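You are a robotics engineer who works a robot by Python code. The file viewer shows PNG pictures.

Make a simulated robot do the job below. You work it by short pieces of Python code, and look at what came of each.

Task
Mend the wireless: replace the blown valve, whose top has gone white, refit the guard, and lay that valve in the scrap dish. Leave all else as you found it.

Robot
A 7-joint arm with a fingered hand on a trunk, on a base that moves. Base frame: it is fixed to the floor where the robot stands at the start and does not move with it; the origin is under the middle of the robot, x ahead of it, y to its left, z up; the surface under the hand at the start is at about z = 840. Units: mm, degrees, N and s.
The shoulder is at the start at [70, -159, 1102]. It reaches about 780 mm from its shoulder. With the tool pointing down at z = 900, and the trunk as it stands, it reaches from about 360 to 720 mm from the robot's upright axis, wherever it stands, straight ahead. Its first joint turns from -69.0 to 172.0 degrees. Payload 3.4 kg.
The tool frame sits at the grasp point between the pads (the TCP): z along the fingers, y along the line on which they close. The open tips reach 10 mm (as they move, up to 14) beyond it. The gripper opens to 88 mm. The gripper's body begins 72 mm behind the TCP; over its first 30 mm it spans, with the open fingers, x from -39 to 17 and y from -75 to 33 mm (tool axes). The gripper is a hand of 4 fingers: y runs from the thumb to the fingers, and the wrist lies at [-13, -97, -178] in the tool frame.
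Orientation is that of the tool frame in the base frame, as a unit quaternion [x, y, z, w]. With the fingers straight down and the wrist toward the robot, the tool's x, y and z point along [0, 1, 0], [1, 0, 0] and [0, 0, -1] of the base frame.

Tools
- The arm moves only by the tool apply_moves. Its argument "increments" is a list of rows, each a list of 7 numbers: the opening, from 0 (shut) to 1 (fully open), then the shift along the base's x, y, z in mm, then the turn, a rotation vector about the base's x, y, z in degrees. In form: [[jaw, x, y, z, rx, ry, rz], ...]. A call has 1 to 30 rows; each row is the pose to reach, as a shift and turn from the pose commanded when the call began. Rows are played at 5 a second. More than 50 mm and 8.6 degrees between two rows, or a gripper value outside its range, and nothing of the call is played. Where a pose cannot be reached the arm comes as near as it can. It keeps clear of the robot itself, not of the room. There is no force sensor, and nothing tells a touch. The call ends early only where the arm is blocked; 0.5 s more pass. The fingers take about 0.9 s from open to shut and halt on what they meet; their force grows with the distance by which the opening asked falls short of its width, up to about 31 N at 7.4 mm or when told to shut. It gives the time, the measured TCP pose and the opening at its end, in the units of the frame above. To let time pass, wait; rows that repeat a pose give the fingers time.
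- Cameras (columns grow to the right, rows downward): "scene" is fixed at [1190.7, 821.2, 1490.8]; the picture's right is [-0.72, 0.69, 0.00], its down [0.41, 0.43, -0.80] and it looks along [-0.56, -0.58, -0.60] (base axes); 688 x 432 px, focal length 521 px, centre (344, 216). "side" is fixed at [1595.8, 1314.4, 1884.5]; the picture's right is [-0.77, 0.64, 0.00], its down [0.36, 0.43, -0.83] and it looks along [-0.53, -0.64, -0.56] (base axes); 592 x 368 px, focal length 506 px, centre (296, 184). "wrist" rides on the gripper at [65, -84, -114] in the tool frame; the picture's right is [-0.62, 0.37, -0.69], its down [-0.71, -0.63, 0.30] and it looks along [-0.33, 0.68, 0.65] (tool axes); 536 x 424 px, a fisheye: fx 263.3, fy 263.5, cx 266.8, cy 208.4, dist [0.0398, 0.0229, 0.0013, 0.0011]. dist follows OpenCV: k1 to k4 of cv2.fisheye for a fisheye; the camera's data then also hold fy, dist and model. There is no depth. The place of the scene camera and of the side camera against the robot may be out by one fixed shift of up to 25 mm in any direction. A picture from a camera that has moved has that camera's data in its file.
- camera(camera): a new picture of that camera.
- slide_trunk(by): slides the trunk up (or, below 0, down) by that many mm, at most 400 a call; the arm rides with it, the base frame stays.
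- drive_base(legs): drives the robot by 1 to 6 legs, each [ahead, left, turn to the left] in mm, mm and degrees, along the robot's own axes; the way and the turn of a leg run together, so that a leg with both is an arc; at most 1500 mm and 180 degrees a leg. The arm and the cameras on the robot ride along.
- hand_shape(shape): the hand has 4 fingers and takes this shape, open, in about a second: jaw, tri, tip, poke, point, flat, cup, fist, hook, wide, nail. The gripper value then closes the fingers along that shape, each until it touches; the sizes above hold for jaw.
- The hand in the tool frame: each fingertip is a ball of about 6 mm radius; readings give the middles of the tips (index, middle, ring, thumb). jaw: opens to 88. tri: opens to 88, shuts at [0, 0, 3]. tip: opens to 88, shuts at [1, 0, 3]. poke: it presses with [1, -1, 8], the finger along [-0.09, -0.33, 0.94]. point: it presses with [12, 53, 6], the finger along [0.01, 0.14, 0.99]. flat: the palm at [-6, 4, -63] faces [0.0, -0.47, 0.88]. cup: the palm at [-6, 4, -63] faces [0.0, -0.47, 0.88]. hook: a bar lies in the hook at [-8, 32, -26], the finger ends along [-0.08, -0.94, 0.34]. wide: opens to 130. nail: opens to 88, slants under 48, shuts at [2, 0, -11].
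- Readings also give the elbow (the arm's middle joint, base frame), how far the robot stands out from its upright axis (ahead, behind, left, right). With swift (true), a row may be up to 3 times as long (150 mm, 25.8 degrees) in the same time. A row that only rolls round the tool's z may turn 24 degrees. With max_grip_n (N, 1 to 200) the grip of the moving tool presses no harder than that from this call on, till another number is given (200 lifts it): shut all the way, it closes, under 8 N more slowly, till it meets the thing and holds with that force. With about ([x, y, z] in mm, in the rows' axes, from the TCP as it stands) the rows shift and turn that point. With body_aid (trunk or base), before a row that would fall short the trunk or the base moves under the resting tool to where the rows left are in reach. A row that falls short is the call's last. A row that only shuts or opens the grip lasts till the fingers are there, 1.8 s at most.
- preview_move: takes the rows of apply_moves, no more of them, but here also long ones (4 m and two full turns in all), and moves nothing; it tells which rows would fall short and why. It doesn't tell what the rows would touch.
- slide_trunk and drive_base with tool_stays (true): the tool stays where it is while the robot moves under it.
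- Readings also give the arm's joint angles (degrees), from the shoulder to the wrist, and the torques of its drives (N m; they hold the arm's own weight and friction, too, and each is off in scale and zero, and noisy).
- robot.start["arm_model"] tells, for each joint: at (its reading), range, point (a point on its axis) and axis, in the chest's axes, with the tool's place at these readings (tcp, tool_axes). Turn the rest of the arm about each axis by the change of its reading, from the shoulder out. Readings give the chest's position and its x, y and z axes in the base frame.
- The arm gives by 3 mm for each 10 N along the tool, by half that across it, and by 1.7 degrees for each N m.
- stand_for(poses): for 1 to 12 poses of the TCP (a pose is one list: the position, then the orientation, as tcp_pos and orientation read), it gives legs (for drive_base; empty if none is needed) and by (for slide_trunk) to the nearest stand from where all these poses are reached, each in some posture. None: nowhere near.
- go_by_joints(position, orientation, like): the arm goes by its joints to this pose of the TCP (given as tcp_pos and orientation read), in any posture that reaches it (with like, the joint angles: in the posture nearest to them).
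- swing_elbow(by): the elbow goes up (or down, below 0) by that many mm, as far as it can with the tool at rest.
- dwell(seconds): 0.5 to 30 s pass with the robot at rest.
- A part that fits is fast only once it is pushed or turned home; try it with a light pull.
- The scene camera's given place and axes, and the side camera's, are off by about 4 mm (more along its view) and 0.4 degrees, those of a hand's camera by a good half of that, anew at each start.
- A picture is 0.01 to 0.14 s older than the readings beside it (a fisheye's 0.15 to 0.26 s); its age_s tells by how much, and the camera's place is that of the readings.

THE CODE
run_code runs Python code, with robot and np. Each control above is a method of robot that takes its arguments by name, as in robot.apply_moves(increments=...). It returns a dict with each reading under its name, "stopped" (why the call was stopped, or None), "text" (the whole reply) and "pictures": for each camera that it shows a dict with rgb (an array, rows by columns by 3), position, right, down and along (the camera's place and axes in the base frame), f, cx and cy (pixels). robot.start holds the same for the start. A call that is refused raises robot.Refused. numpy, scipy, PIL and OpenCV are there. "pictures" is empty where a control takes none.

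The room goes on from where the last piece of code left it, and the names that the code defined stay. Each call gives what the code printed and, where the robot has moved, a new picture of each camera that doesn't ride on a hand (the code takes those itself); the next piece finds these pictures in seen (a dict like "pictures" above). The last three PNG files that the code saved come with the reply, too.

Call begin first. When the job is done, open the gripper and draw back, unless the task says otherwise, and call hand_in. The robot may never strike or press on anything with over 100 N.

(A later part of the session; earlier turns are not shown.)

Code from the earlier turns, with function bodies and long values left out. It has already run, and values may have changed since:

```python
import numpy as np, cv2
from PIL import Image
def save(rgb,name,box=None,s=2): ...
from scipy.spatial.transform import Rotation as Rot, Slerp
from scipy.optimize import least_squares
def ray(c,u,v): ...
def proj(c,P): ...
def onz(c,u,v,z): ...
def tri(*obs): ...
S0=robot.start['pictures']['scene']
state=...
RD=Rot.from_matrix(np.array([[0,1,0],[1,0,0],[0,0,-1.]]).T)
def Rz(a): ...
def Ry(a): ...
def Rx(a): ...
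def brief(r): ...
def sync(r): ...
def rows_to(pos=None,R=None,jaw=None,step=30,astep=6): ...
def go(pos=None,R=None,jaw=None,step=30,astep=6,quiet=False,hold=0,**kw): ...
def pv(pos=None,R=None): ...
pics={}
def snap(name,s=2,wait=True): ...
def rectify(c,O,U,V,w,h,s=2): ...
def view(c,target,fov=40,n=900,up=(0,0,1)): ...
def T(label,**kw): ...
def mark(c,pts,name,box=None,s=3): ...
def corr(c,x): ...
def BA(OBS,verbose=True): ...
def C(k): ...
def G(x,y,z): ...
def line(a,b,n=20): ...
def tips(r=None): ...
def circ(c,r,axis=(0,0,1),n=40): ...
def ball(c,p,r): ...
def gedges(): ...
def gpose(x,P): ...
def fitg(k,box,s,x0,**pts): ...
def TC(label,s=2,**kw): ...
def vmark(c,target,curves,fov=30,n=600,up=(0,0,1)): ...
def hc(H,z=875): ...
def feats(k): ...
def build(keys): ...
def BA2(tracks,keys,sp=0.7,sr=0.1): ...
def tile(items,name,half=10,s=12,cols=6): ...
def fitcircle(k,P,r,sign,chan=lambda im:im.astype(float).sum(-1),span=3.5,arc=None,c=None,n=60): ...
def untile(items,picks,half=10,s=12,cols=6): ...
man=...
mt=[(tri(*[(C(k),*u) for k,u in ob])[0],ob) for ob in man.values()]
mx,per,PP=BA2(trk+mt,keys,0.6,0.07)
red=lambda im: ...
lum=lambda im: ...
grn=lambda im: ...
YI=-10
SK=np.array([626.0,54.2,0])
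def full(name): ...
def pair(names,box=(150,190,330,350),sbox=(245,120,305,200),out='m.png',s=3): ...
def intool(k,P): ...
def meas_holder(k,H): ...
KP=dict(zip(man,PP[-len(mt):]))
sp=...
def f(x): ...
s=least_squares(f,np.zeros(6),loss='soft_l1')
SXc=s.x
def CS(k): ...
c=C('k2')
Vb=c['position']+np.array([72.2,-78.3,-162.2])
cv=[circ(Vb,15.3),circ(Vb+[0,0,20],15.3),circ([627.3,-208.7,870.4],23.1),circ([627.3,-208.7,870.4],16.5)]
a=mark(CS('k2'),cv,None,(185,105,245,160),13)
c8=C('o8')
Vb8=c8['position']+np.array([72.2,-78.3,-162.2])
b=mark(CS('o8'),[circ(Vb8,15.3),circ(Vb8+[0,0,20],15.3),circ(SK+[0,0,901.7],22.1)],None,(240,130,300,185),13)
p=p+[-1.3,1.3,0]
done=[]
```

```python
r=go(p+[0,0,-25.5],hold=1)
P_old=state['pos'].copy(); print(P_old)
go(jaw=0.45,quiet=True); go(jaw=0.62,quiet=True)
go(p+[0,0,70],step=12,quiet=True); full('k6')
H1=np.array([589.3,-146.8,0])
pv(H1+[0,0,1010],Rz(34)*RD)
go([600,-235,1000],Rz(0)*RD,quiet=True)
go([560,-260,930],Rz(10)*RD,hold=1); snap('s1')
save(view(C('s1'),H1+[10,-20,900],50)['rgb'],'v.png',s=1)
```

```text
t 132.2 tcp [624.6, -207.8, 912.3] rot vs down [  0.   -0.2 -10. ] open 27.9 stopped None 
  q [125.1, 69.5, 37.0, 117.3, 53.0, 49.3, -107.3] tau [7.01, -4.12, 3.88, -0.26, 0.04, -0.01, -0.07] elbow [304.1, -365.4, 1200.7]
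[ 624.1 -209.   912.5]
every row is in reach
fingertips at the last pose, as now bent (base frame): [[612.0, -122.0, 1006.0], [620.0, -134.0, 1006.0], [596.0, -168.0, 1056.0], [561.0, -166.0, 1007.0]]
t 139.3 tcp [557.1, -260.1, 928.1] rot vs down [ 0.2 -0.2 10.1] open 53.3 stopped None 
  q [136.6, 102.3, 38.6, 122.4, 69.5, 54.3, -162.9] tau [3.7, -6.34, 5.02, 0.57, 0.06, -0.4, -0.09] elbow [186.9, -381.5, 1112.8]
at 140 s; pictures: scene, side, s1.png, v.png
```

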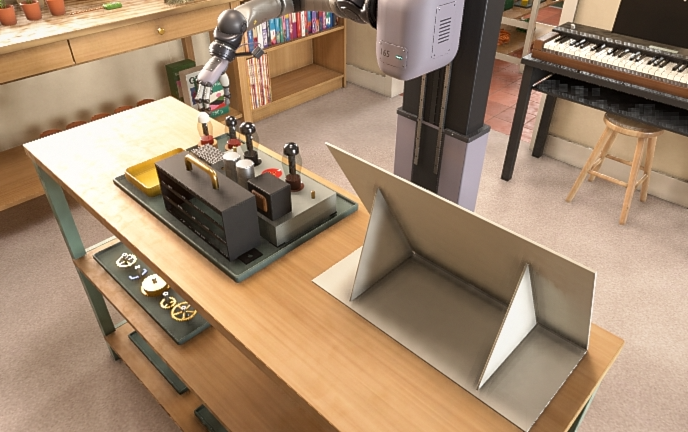

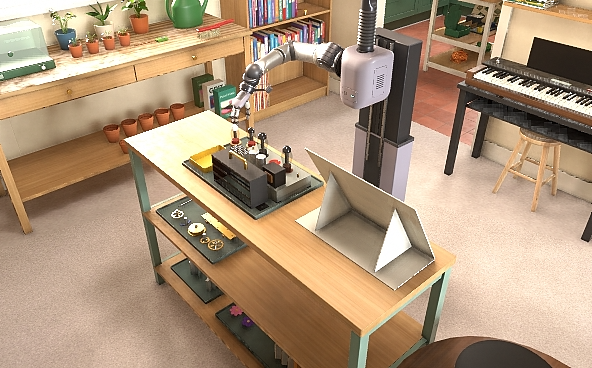

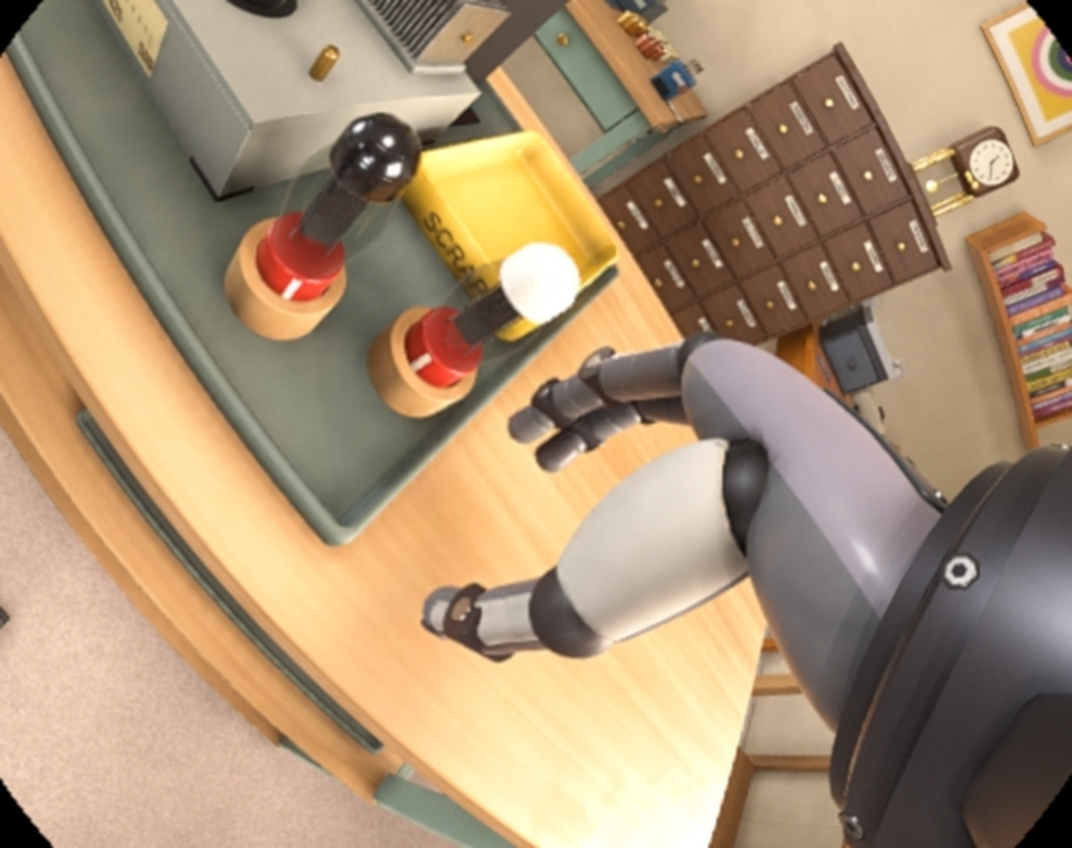

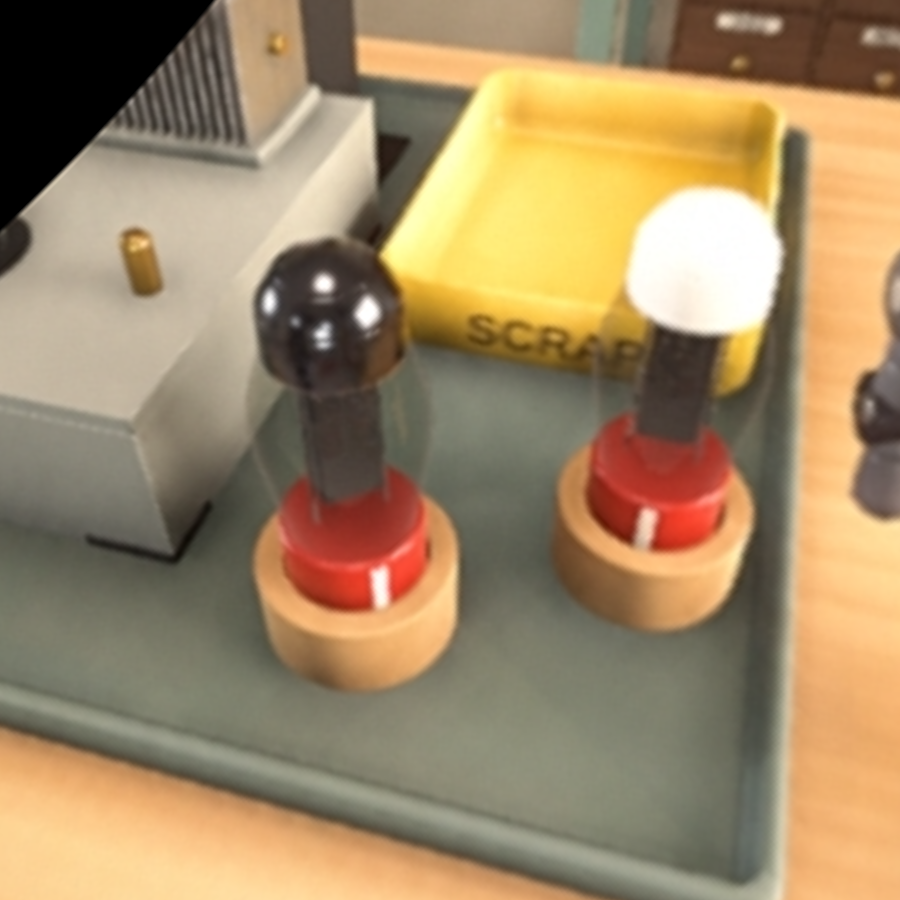

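```python
def unwrap(c,P,r,z0,z1,a0,a1):
    A=np.radians(np.arange(a0,a1,0.5));Z=np.arange(z1,z0,-0.25)
    Q=np.stack([P[0]+r*np.cos(A)[None]+0*Z[:,None],P[1]+r*np.sin(A)[None]+0*Z[:,None],Z[:,None]+0*A[None]],-1)
    m=proj(c,Q).astype(np.float32); return cv2.remap(c['rgb'],m[...,0],m[...,1],cv2.INTER_CUBIC),np.degrees(A)
def keyang(c,P,z0,z1,a):
    im,A=unwrap(c,P,15.4,z0,z1,a-25,a+25); g=im[...,1].astype(float).mean(0); g=np.clip(g-(g.min()+g.max())/2,0,None); return (g*A).sum()/g.sum()
cv=[]
for nm,H,a in [('spare',H1,225),('old',np.array([624.6,-208.5,0]),182)]:
    P,r_,e=fitcircle('s1',H+[0,0,883.5],15.2,-1,lambda im:im[...,0]*2.0-im[...,1]*3.0-im[...,2]*0,arc=(60,130),span=2.5)
    Q,rq,eq=fitcircle('s1',H+[0,0,870.4],23.1,-1,lambda im:im[...,0].astype(float),arc=(70,310),span=2.5)
    print(nm,P,r_,e,Q,rq,eq,'key',keyang(C('s1'),H,873,881,a))
    cv+=[circ(H+[0,0,883.5],15.2),circ(H+[0,0,933.5],14),circ(H+[0,0,870.4],23.1)]
Image.fromarray(np.hstack([vmark(C('s1'),H1+[15,-28,900],cv,45,800),vmark(C('e1'),H1+[0,0,900],cv,25,800)])).save('m.png')
print(keyang(C('v2'),SK,906,918,182),keyang(C('a3'),H1,873,881,225))
```

```text
spare [ 591.5 -149.8  883.5] 18.530024429144724 0.15838135722632174 [ 589.6 -147.5  870.4] 23.24270680797078 0.11299647367725107 key 225.57281263973766
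old [ 622.9 -224.4  883.5] 31.909603676115815 0.3113714987206482 [ 626.8 -209.6  870.4] 23.206397290665187 0.10163039543114216 key 182.41547873722934
182.35943005760947 234.31691788648854
at 140 s; pictures: m.png
```

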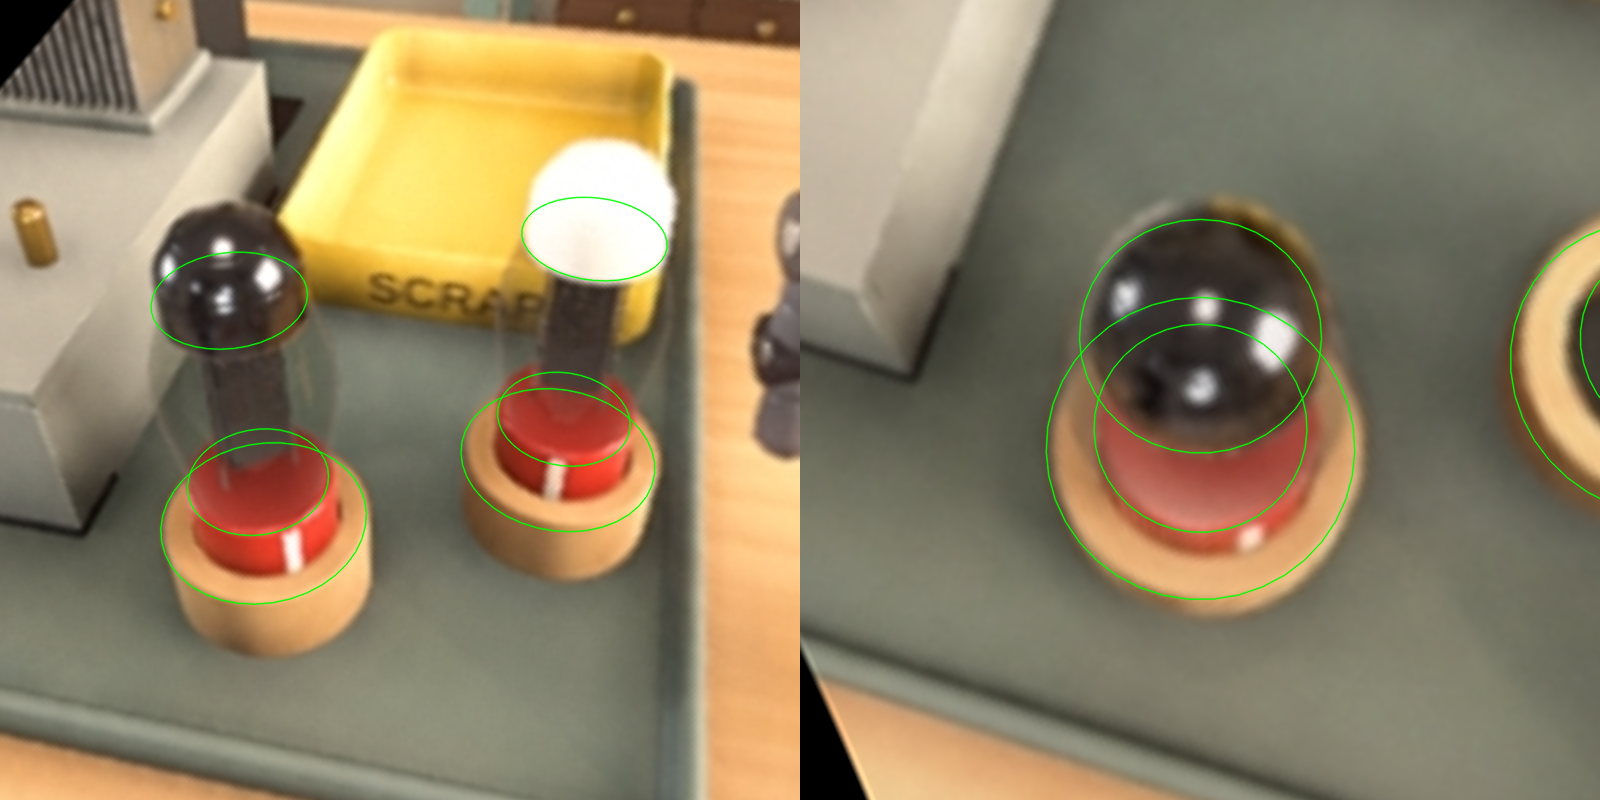

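```python
go([560,-260,1010],step=20,quiet=True)
H1=np.array([589.0,-147.5,0]);YS=29
go(H1+[0,0,1010],Rz(YS)*RD,quiet=True)
go(H1+[0,0,960],step=12,quiet=True)
go(H1+[0,0,913.5],step=8,hold=1); full('n1')
def inhand(k,d=(0,0,0)):
    c=C(k); R=c['R']*(Rz(YI)*RD).inv(); return c['position']+R.apply(np.array([72.2,-78.3,-162.2])+d),R
def vcurves(k,d=(0,0,0)):
    Vb,R=inhand(k,d); ax=R.apply([0,0,1]); kd=R.apply([np.cos(np.radians(182.3)),np.sin(np.radians(182.3)),0])
    return [circ(Vb,15.3,ax),circ(Vb+20*ax,15.3,ax),circ(Vb+70*ax,14,ax),line(Vb+15.5*kd,Vb+15.5*kd+20*ax)]
Image.fromarray(np.hstack([mark(C(k),vcurves(k),None,(170,200,320,320),5) for k in ['o8','n1']])).save('m.png')
save(pics['n1']['scene']['rgb'],'s.png',(180,70,280,170),9)
```

```text
t 145.7 tcp [590.0, -148.1, 911.6] rot vs down [ 0.  0. 29.] open 53.3 stopped None 
  q [125.6, 73.5, 36.9, 120.6, 74.3, 33.8, -156.9] tau [6.95, -5.0, 4.74, -0.46, -0.09, -0.39, 0.01] elbow [286.2, -367.8, 1193.9]
at 146 s; pictures: scene, side, m.png, s.png
```

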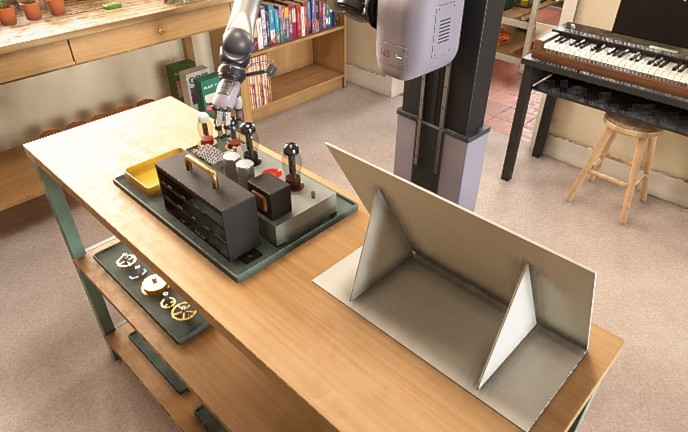

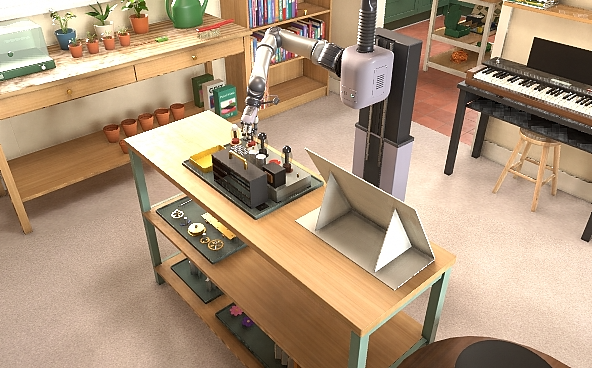

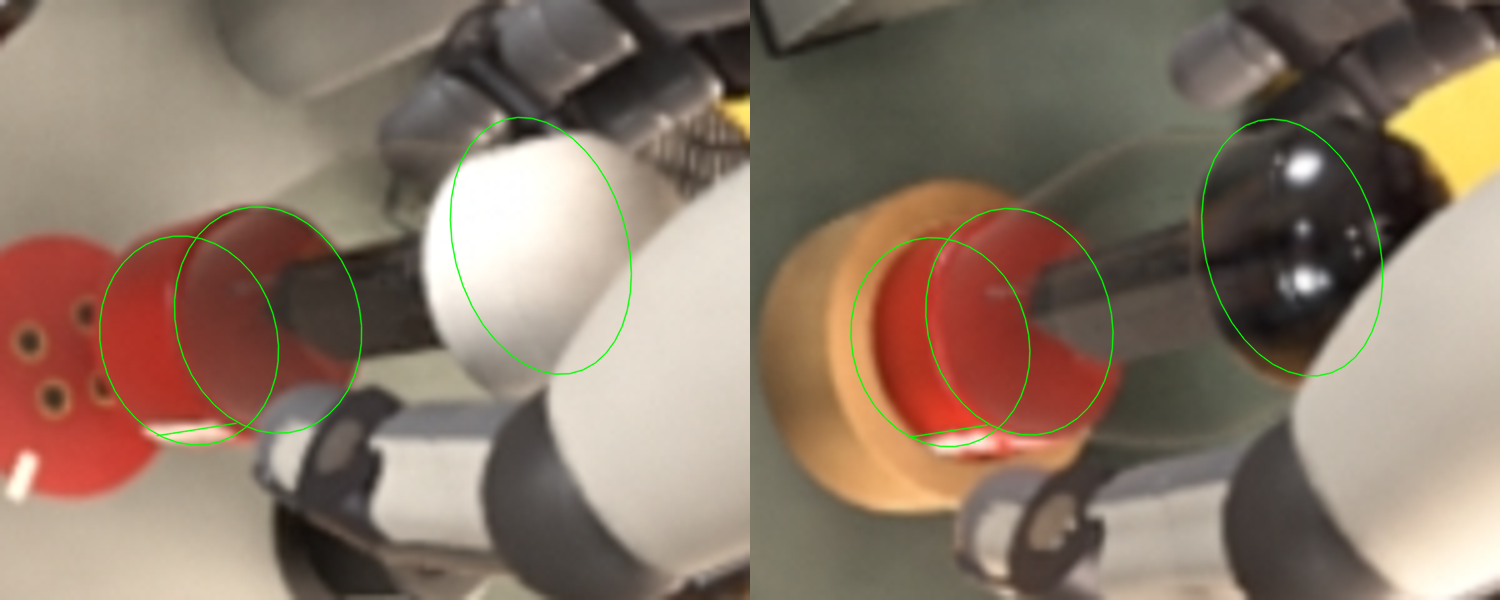

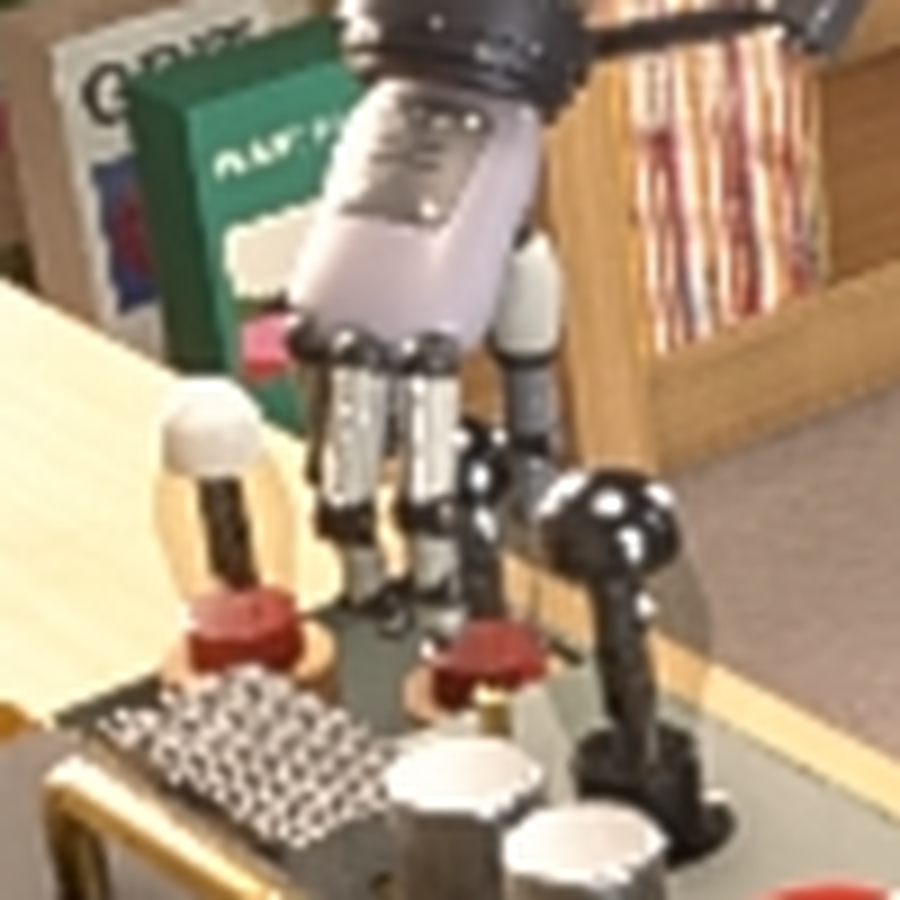

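```python
p=state['pos']+[0.4,-1.1,0.3]
go(p,hold=1,quiet=True)
r=go(jaw=0.0,hold=3,max_grip_n=22); print(r['fingertips']); full('n2')
go(p+[0,0,12],step=3,quiet=True)
r=go(p+[0,0,60],step=10); print(r['fingertips']); full('n3')
Image.fromarray(np.hstack([mark(C(k),vcurves(k),None,(170,200,320,320),5) for k in ['n2','n3']])).save('m.png')
save(pics['n3']['scene']['rgb'],'s.png',(180,60,280,160),9)
```

```text
t 148.9 tcp [589.5, -148.3, 911.9] rot vs down [ 0.1 -0.1 29. ] open 26.4 stopped None 
  q [125.7, 73.7, 36.8, 120.7, 74.3, 33.9, -157.0] tau [7.57, -4.66, 5.05, -0.13, 0.0, -0.4, -0.05] elbow [287.3, -366.8, 1193.2]
[[8.3, 20.5, 3.0], [-7.3, 19.1, 3.4], [-21.1, -5.7, -53.7], [-0.5, -21.6, 1.8]]
t 152.3 tcp [588.2, -147.5, 973.3] rot vs down [ 0.2  0.  28.9] open 25.2 stopped None 
  q [134.8, 76.4, 40.1, 122.4, 84.7, 44.0, -163.0] tau [7.49, -5.64, 5.46, -0.97, 0.1, -0.29, -0.08] elbow [274.3, -370.0, 1197.7]
[[8.3, 20.5, 3.0], [-8.2, 19.4, 2.9], [-21.0, -4.2, -55.0], [-0.5, -21.6, 1.8]]
at 153 s; pictures: scene, side, m.png, s.png
```

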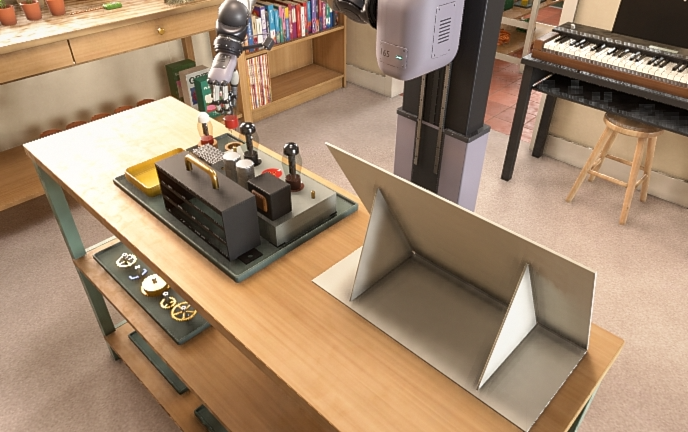

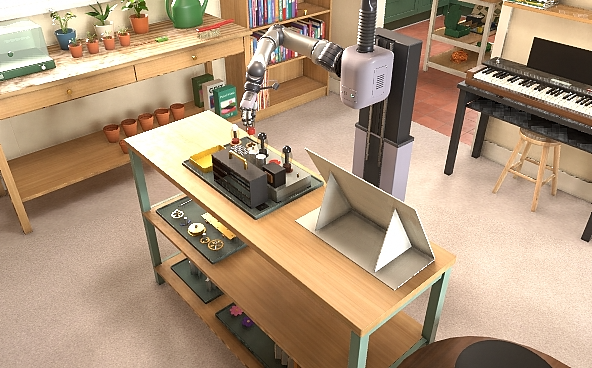

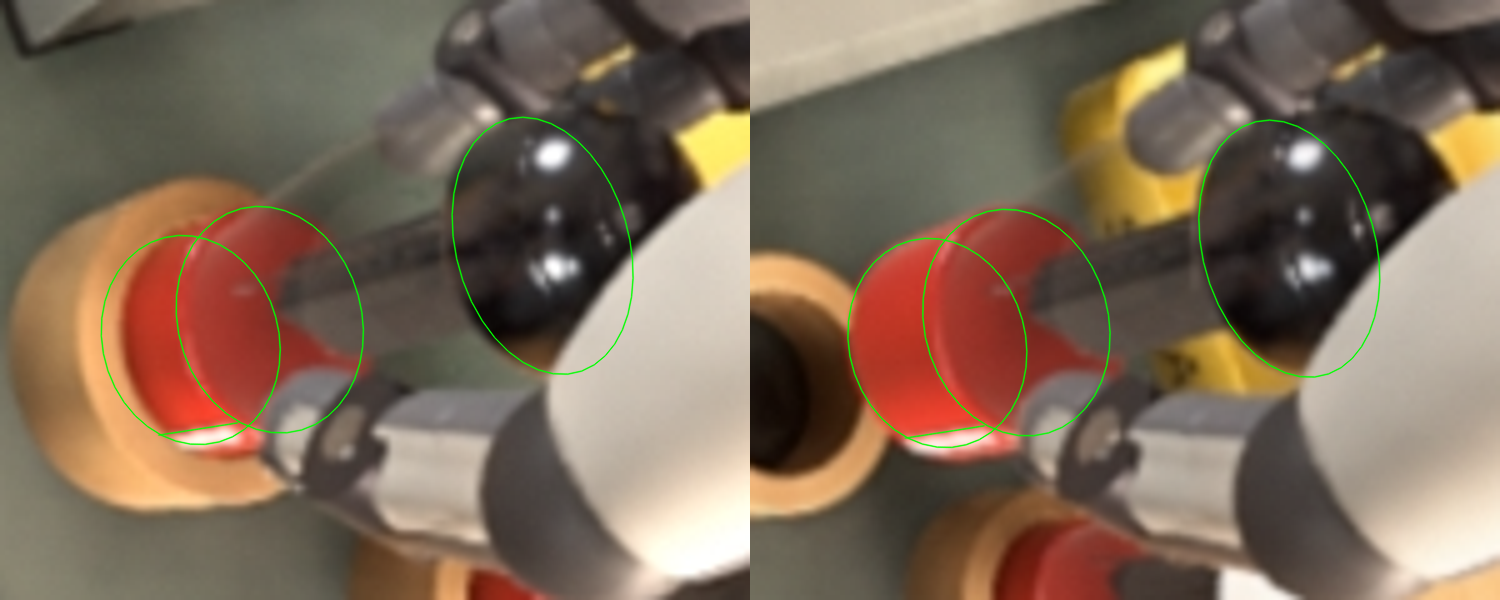

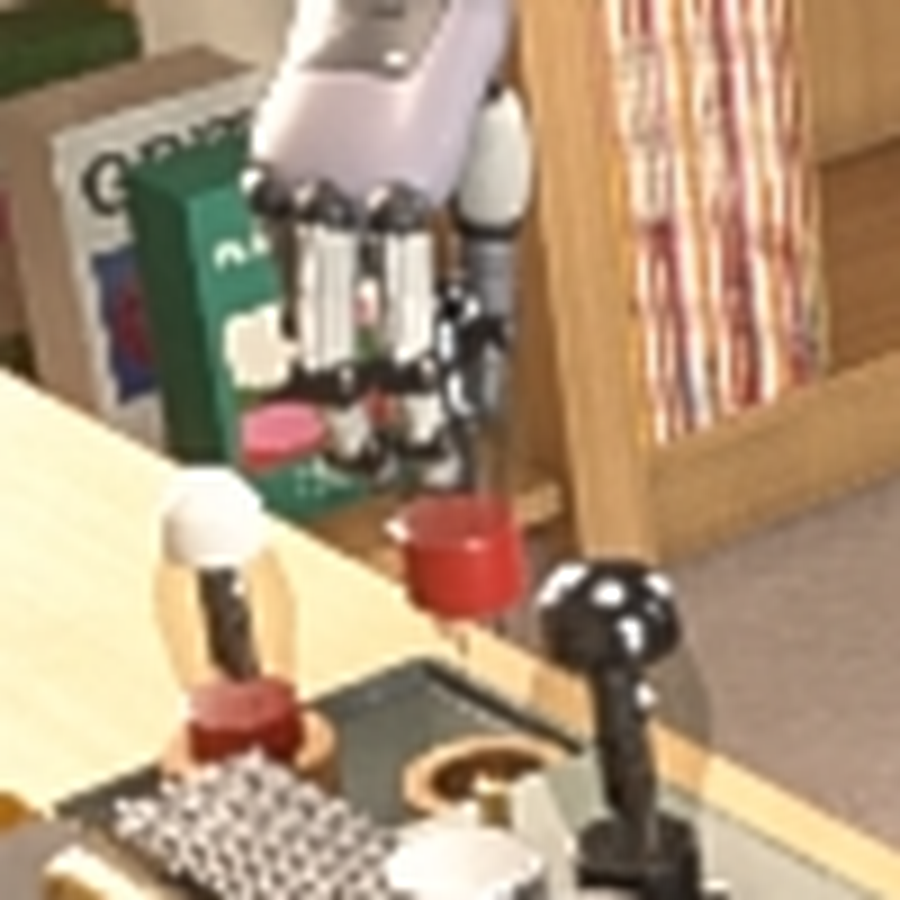

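```python
go(p+[0,0,172],step=20,quiet=True)
go(SK+[0,0,1085],Rz(YI)*RD,step=20,astep=4,quiet=True)
go(SK+[0,0,1010],step=15,quiet=True)
go(SK+[0,0,990],step=8,hold=1); full('n4')
Image.fromarray(np.hstack([mark(C(k),vcurves(k)[:2],None,(150,200,320,320),5) for k in ['o8','n4']])).save('m.png')
Image.fromarray(np.hstack([mark(pics[k]['scene'],[],None,(245,110,295,185),14) for k in ['o8','n4']])).save('s.png')
```

```text
t 160.5 tcp [624.4, 54.1, 985.5] rot vs down [-0.2  0.2 -9.8] open 25.2 stopped None 
  q [129.8, 17.6, 49.6, 112.4, 77.0, 58.5, -74.6] tau [10.41, -0.29, 3.51, -2.37, -0.39, 0.06, 0.0] elbow [419.4, -167.7, 1314.5]
at 161 s; pictures: scene, side, m.png, s.png
```

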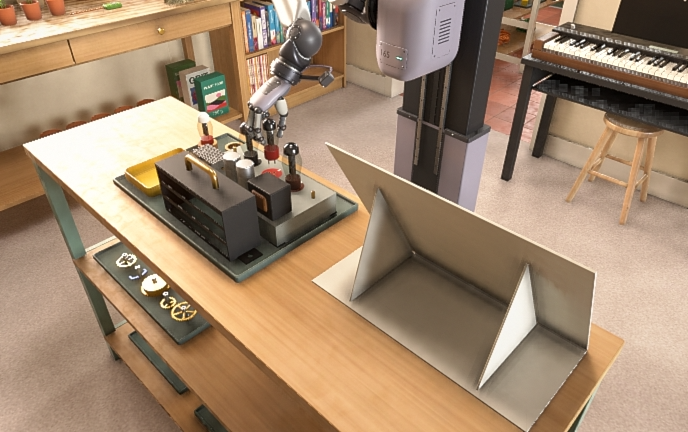

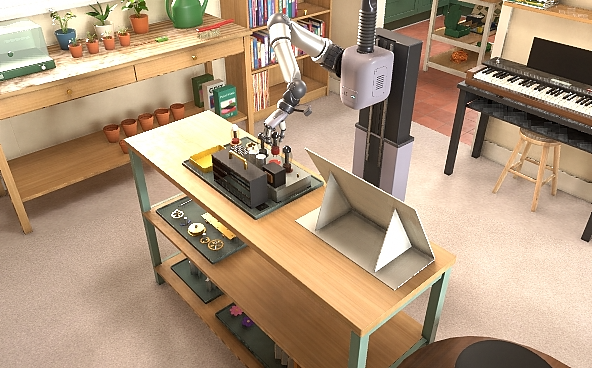

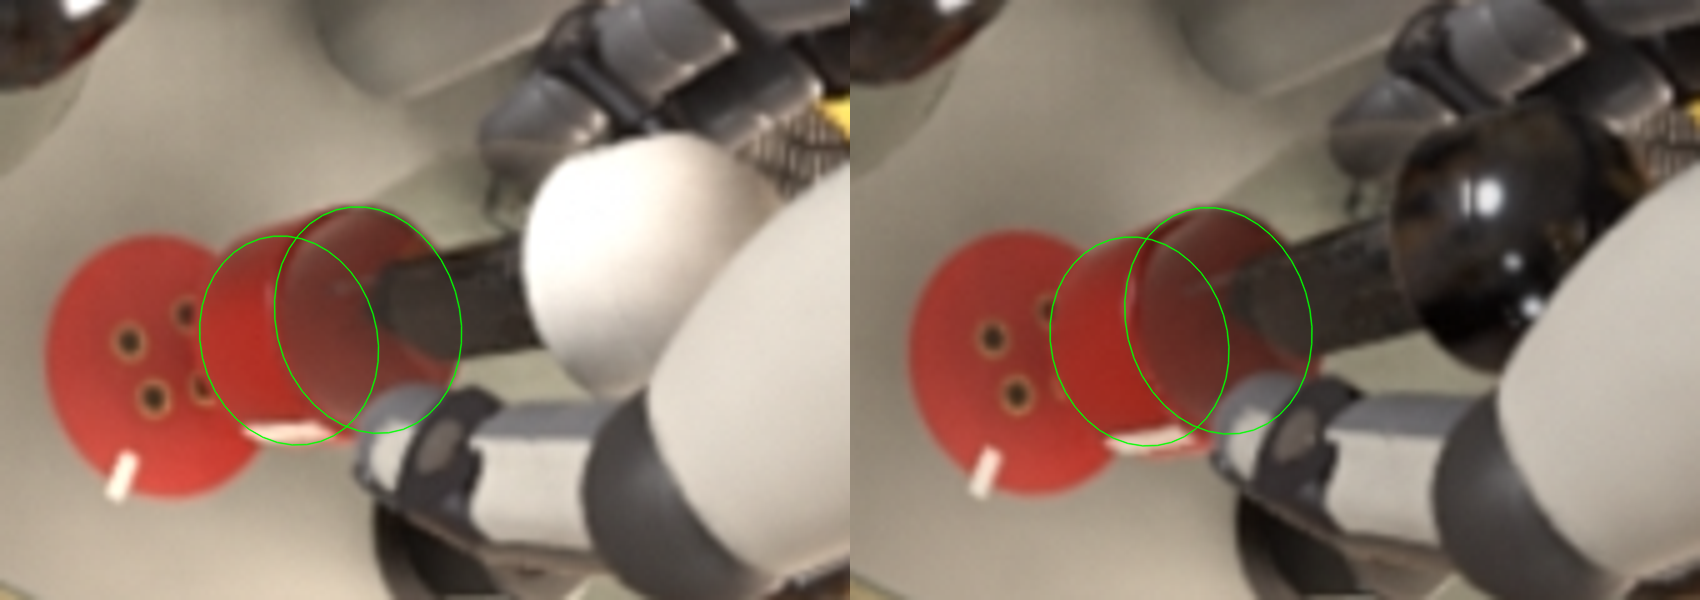

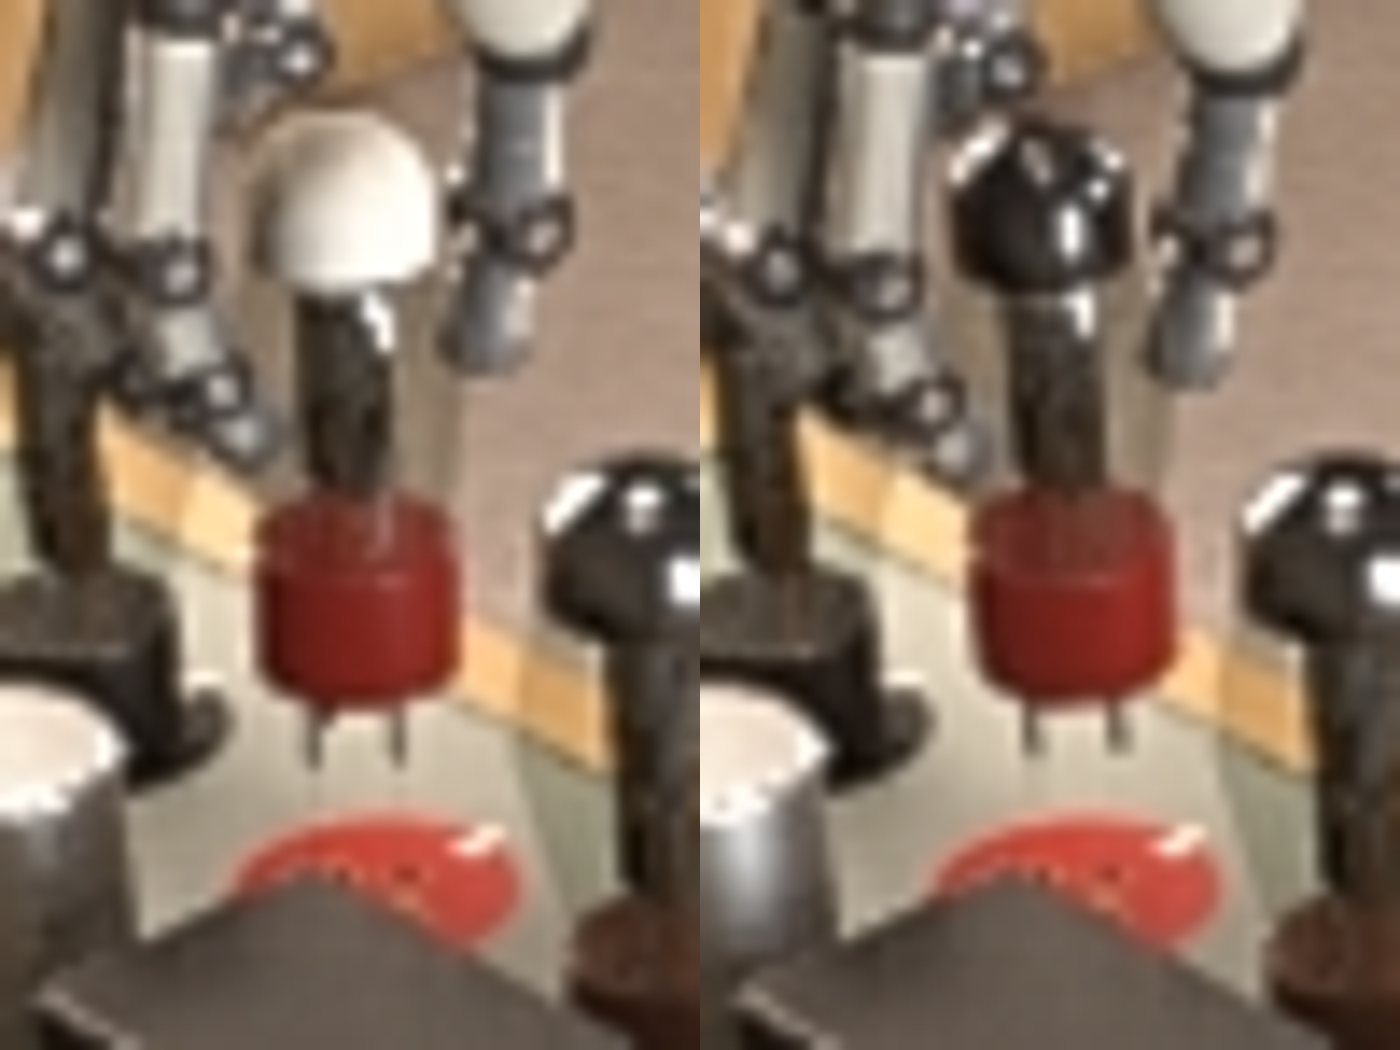

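```python
def vprofile():
    pr=[(0,15.3),(20,15.3)]
    cap=[(66.0,13.7),(74,13.2),(80,11.3),(85,7.5),(88,2)]
    return pr,cap
def vsil(c,x,part):
    # convex outline of a part of the valve; x = base-bottom centre and lean (deg about x,y)
    R=Rot.from_rotvec([x[3],x[4],0],degrees=True); t=np.linspace(0,2*np.pi,72,endpoint=False)
    Q=np.concatenate([np.stack([r*np.cos(t),r*np.sin(t),z+0*t],1) for z,r in vprofile()[part]])
    P=x[:3]+R.apply(Q); uv=proj(c,P).astype(np.float32); h=cv2.convexHull(uv,returnPoints=False)[:,0]
    return P[np.r_[h,h[0]]]
def vshow(k,x,box=(150,200,320,320),sbox=(245,115,295,185),key=182.3):
    R=Rot.from_rotvec([x[3],x[4],0],degrees=True); kd=np.array([np.cos(np.radians(key)),np.sin(np.radians(key)),0])*15.5
    ex=[x[:3]+R.apply(circ([0,0,20],15.3)),x[:3]+R.apply(line(kd+[0,0,1],kd+[0,0,19]))]
    a=mark(C(k),[vsil(C(k),x,0),vsil(C(k),x,1)]+ex,None,box,6)
    c=CS(k); c['cx']+=SOFF[0]; c['cy']+=SOFF[1]
    b=mark(c,[vsil(c,x,0),vsil(c,x,1)],None,sbox,10)
    b=np.pad(b,((0,a.shape[0]-b.shape[0]),(0,0),(0,0))); return np.hstack([a,b])
SOFF=[-0.3,0.4]
x3=np.r_[C('o3')['position']+[71.7,-78.4,-161.4],0,0]
xn=np.r_[C('n4')['position']+[72.2-1.7,-78.3-1.1,-161.0],-1.15,2.8]
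Image.fromarray(np.vstack([vshow('o3',x3),vshow('n4',xn)])).save('m.png'); print(x3,xn)
```

```text
[627.2  53.8 901.7   0.    0. ] [622.9  55.5 939.3  -1.1   2.8]
at 161 s; pictures: m.png
```

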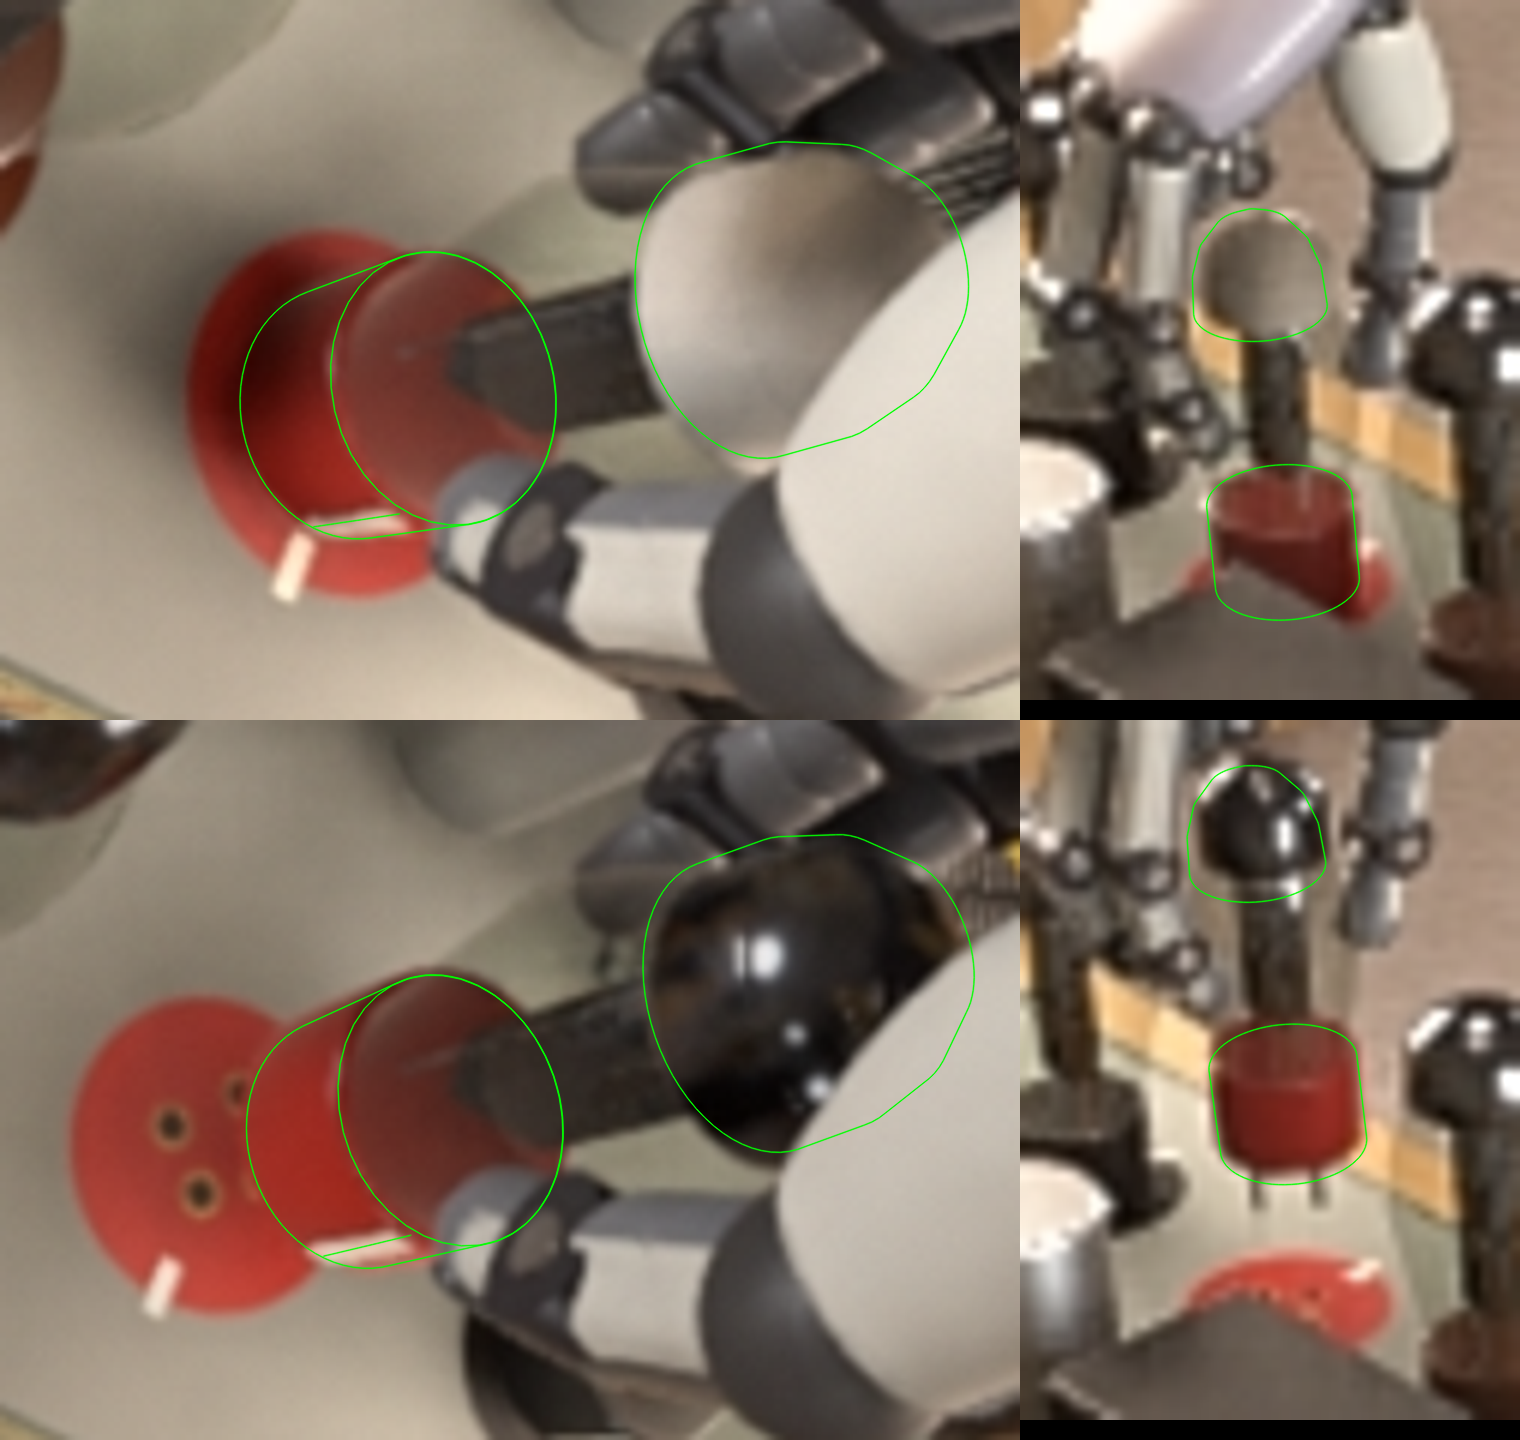

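```python
Rc=Rot.from_rotvec([1.15,-2.8,0],degrees=True)
vb_tool=pics['n4']['R'].inv().apply(xn[:3]-pics['n4']['tcp']); print('base in tool',vb_tool)
vb_cam=np.linalg.solve(np.stack([C('n4')[a] for a in ['right','down','along']],1),xn[:3]-C('n4')['position'])
RI=Rc*Rz(YI)*RD
old_tool=pics['o3']['R'].inv().apply(x3[:3]-pics['o3']['tcp']); print('old',old_tool)
def sockmeas(k):
    c=C(k); Vb=c['position']+np.stack([c[a] for a in ['right','down','along']],1)@vb_cam
    P,r_,e=fitcircle(k,SK+[0,0,901.7],22.15,1,grn,arc=(50,172))
    print(k,'base',Vb,'socket',P,round(r_,2),'socket-base',P-Vb); return Vb,P
sockmeas('n4')
pI=SK-RI.apply(vb_tool)*[1,1,0]; print(pI)
go(pI+[0,0,985],RI,hold=1); full('n5'); sockmeas('n5')
go(pI+[0,0,978],RI,step=4,hold=1); full('n6'); sockmeas('n6')
go(pI+[0,0,972],RI,step=3,hold=1); full('n7'); Vb,P=sockmeas('n7')
Image.fromarray(np.vstack([vshow('o7',np.r_[C('o7')['position']+[72.2,-78.3,-162.2],0,0]),vshow('n7',np.r_[Vb,0,0])])).save('m.png')
Image.fromarray(np.hstack([mark(pics[k]['scene'],[],None,(252,140,292,185),14) for k in ['o6','o7','n7']])).save('s.png')
```

```text
base in tool [ 1.3 -1.7 46.2]
old [ 0.4  0.5 47.9]
n4 base [622.9  55.5 939.3] socket [625.8  56.3 901.7] 22.12 socket-base [  3.    0.8 -37.6]
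[625.1  51.7   0. ]
t 161.7 tcp [624.3, 51.6, 982.7] rot vs down [ 1.5 -2.5 -9.9] open 25.2 stopped None 
  q [129.9, 18.5, 48.4, 115.2, 71.4, 57.6, -69.0] tau [11.02, 0.72, 3.41, -2.36, -0.37, 0.11, -0.02] elbow [422.6, -171.4, 1317.6]
n5 base [625.   52.8 935.7] socket [626.1  55.  901.7] 22.1 socket-base [  1.1   2.2 -34. ]
t 163.0 tcp [624.7, 52.7, 977.1] rot vs down [  1.5  -2.5 -10. ] open 25.2 stopped None 
  q [129.2, 18.2, 47.9, 115.3, 70.3, 57.4, -68.0] tau [10.24, -0.2, 3.66, -2.52, -0.38, 0.14, -0.01] elbow [422.3, -172.6, 1313.6]
n6 base [625.6  53.5 929.7] socket [627.   55.4 901.7] 22.31 socket-base [  1.4   1.9 -28. ]
t 164.3 tcp [625.2, 52.2, 970.7] rot vs down [ 1.5 -2.6 -9.9] open 25.1 stopped None 
  q [128.5, 17.7, 47.6, 115.0, 69.5, 57.2, -67.2] tau [10.32, -0.19, 3.62, -2.65, -0.36, 0.1, 0.0] elbow [425.8, -170.3, 1309.3]
n7 base [625.7  53.6 923.2] socket [626.   55.5 901.7] 22.04 socket-base [  0.3   1.9 -21.5]
at 165 s; pictures: scene, side, m.png, s.png
```

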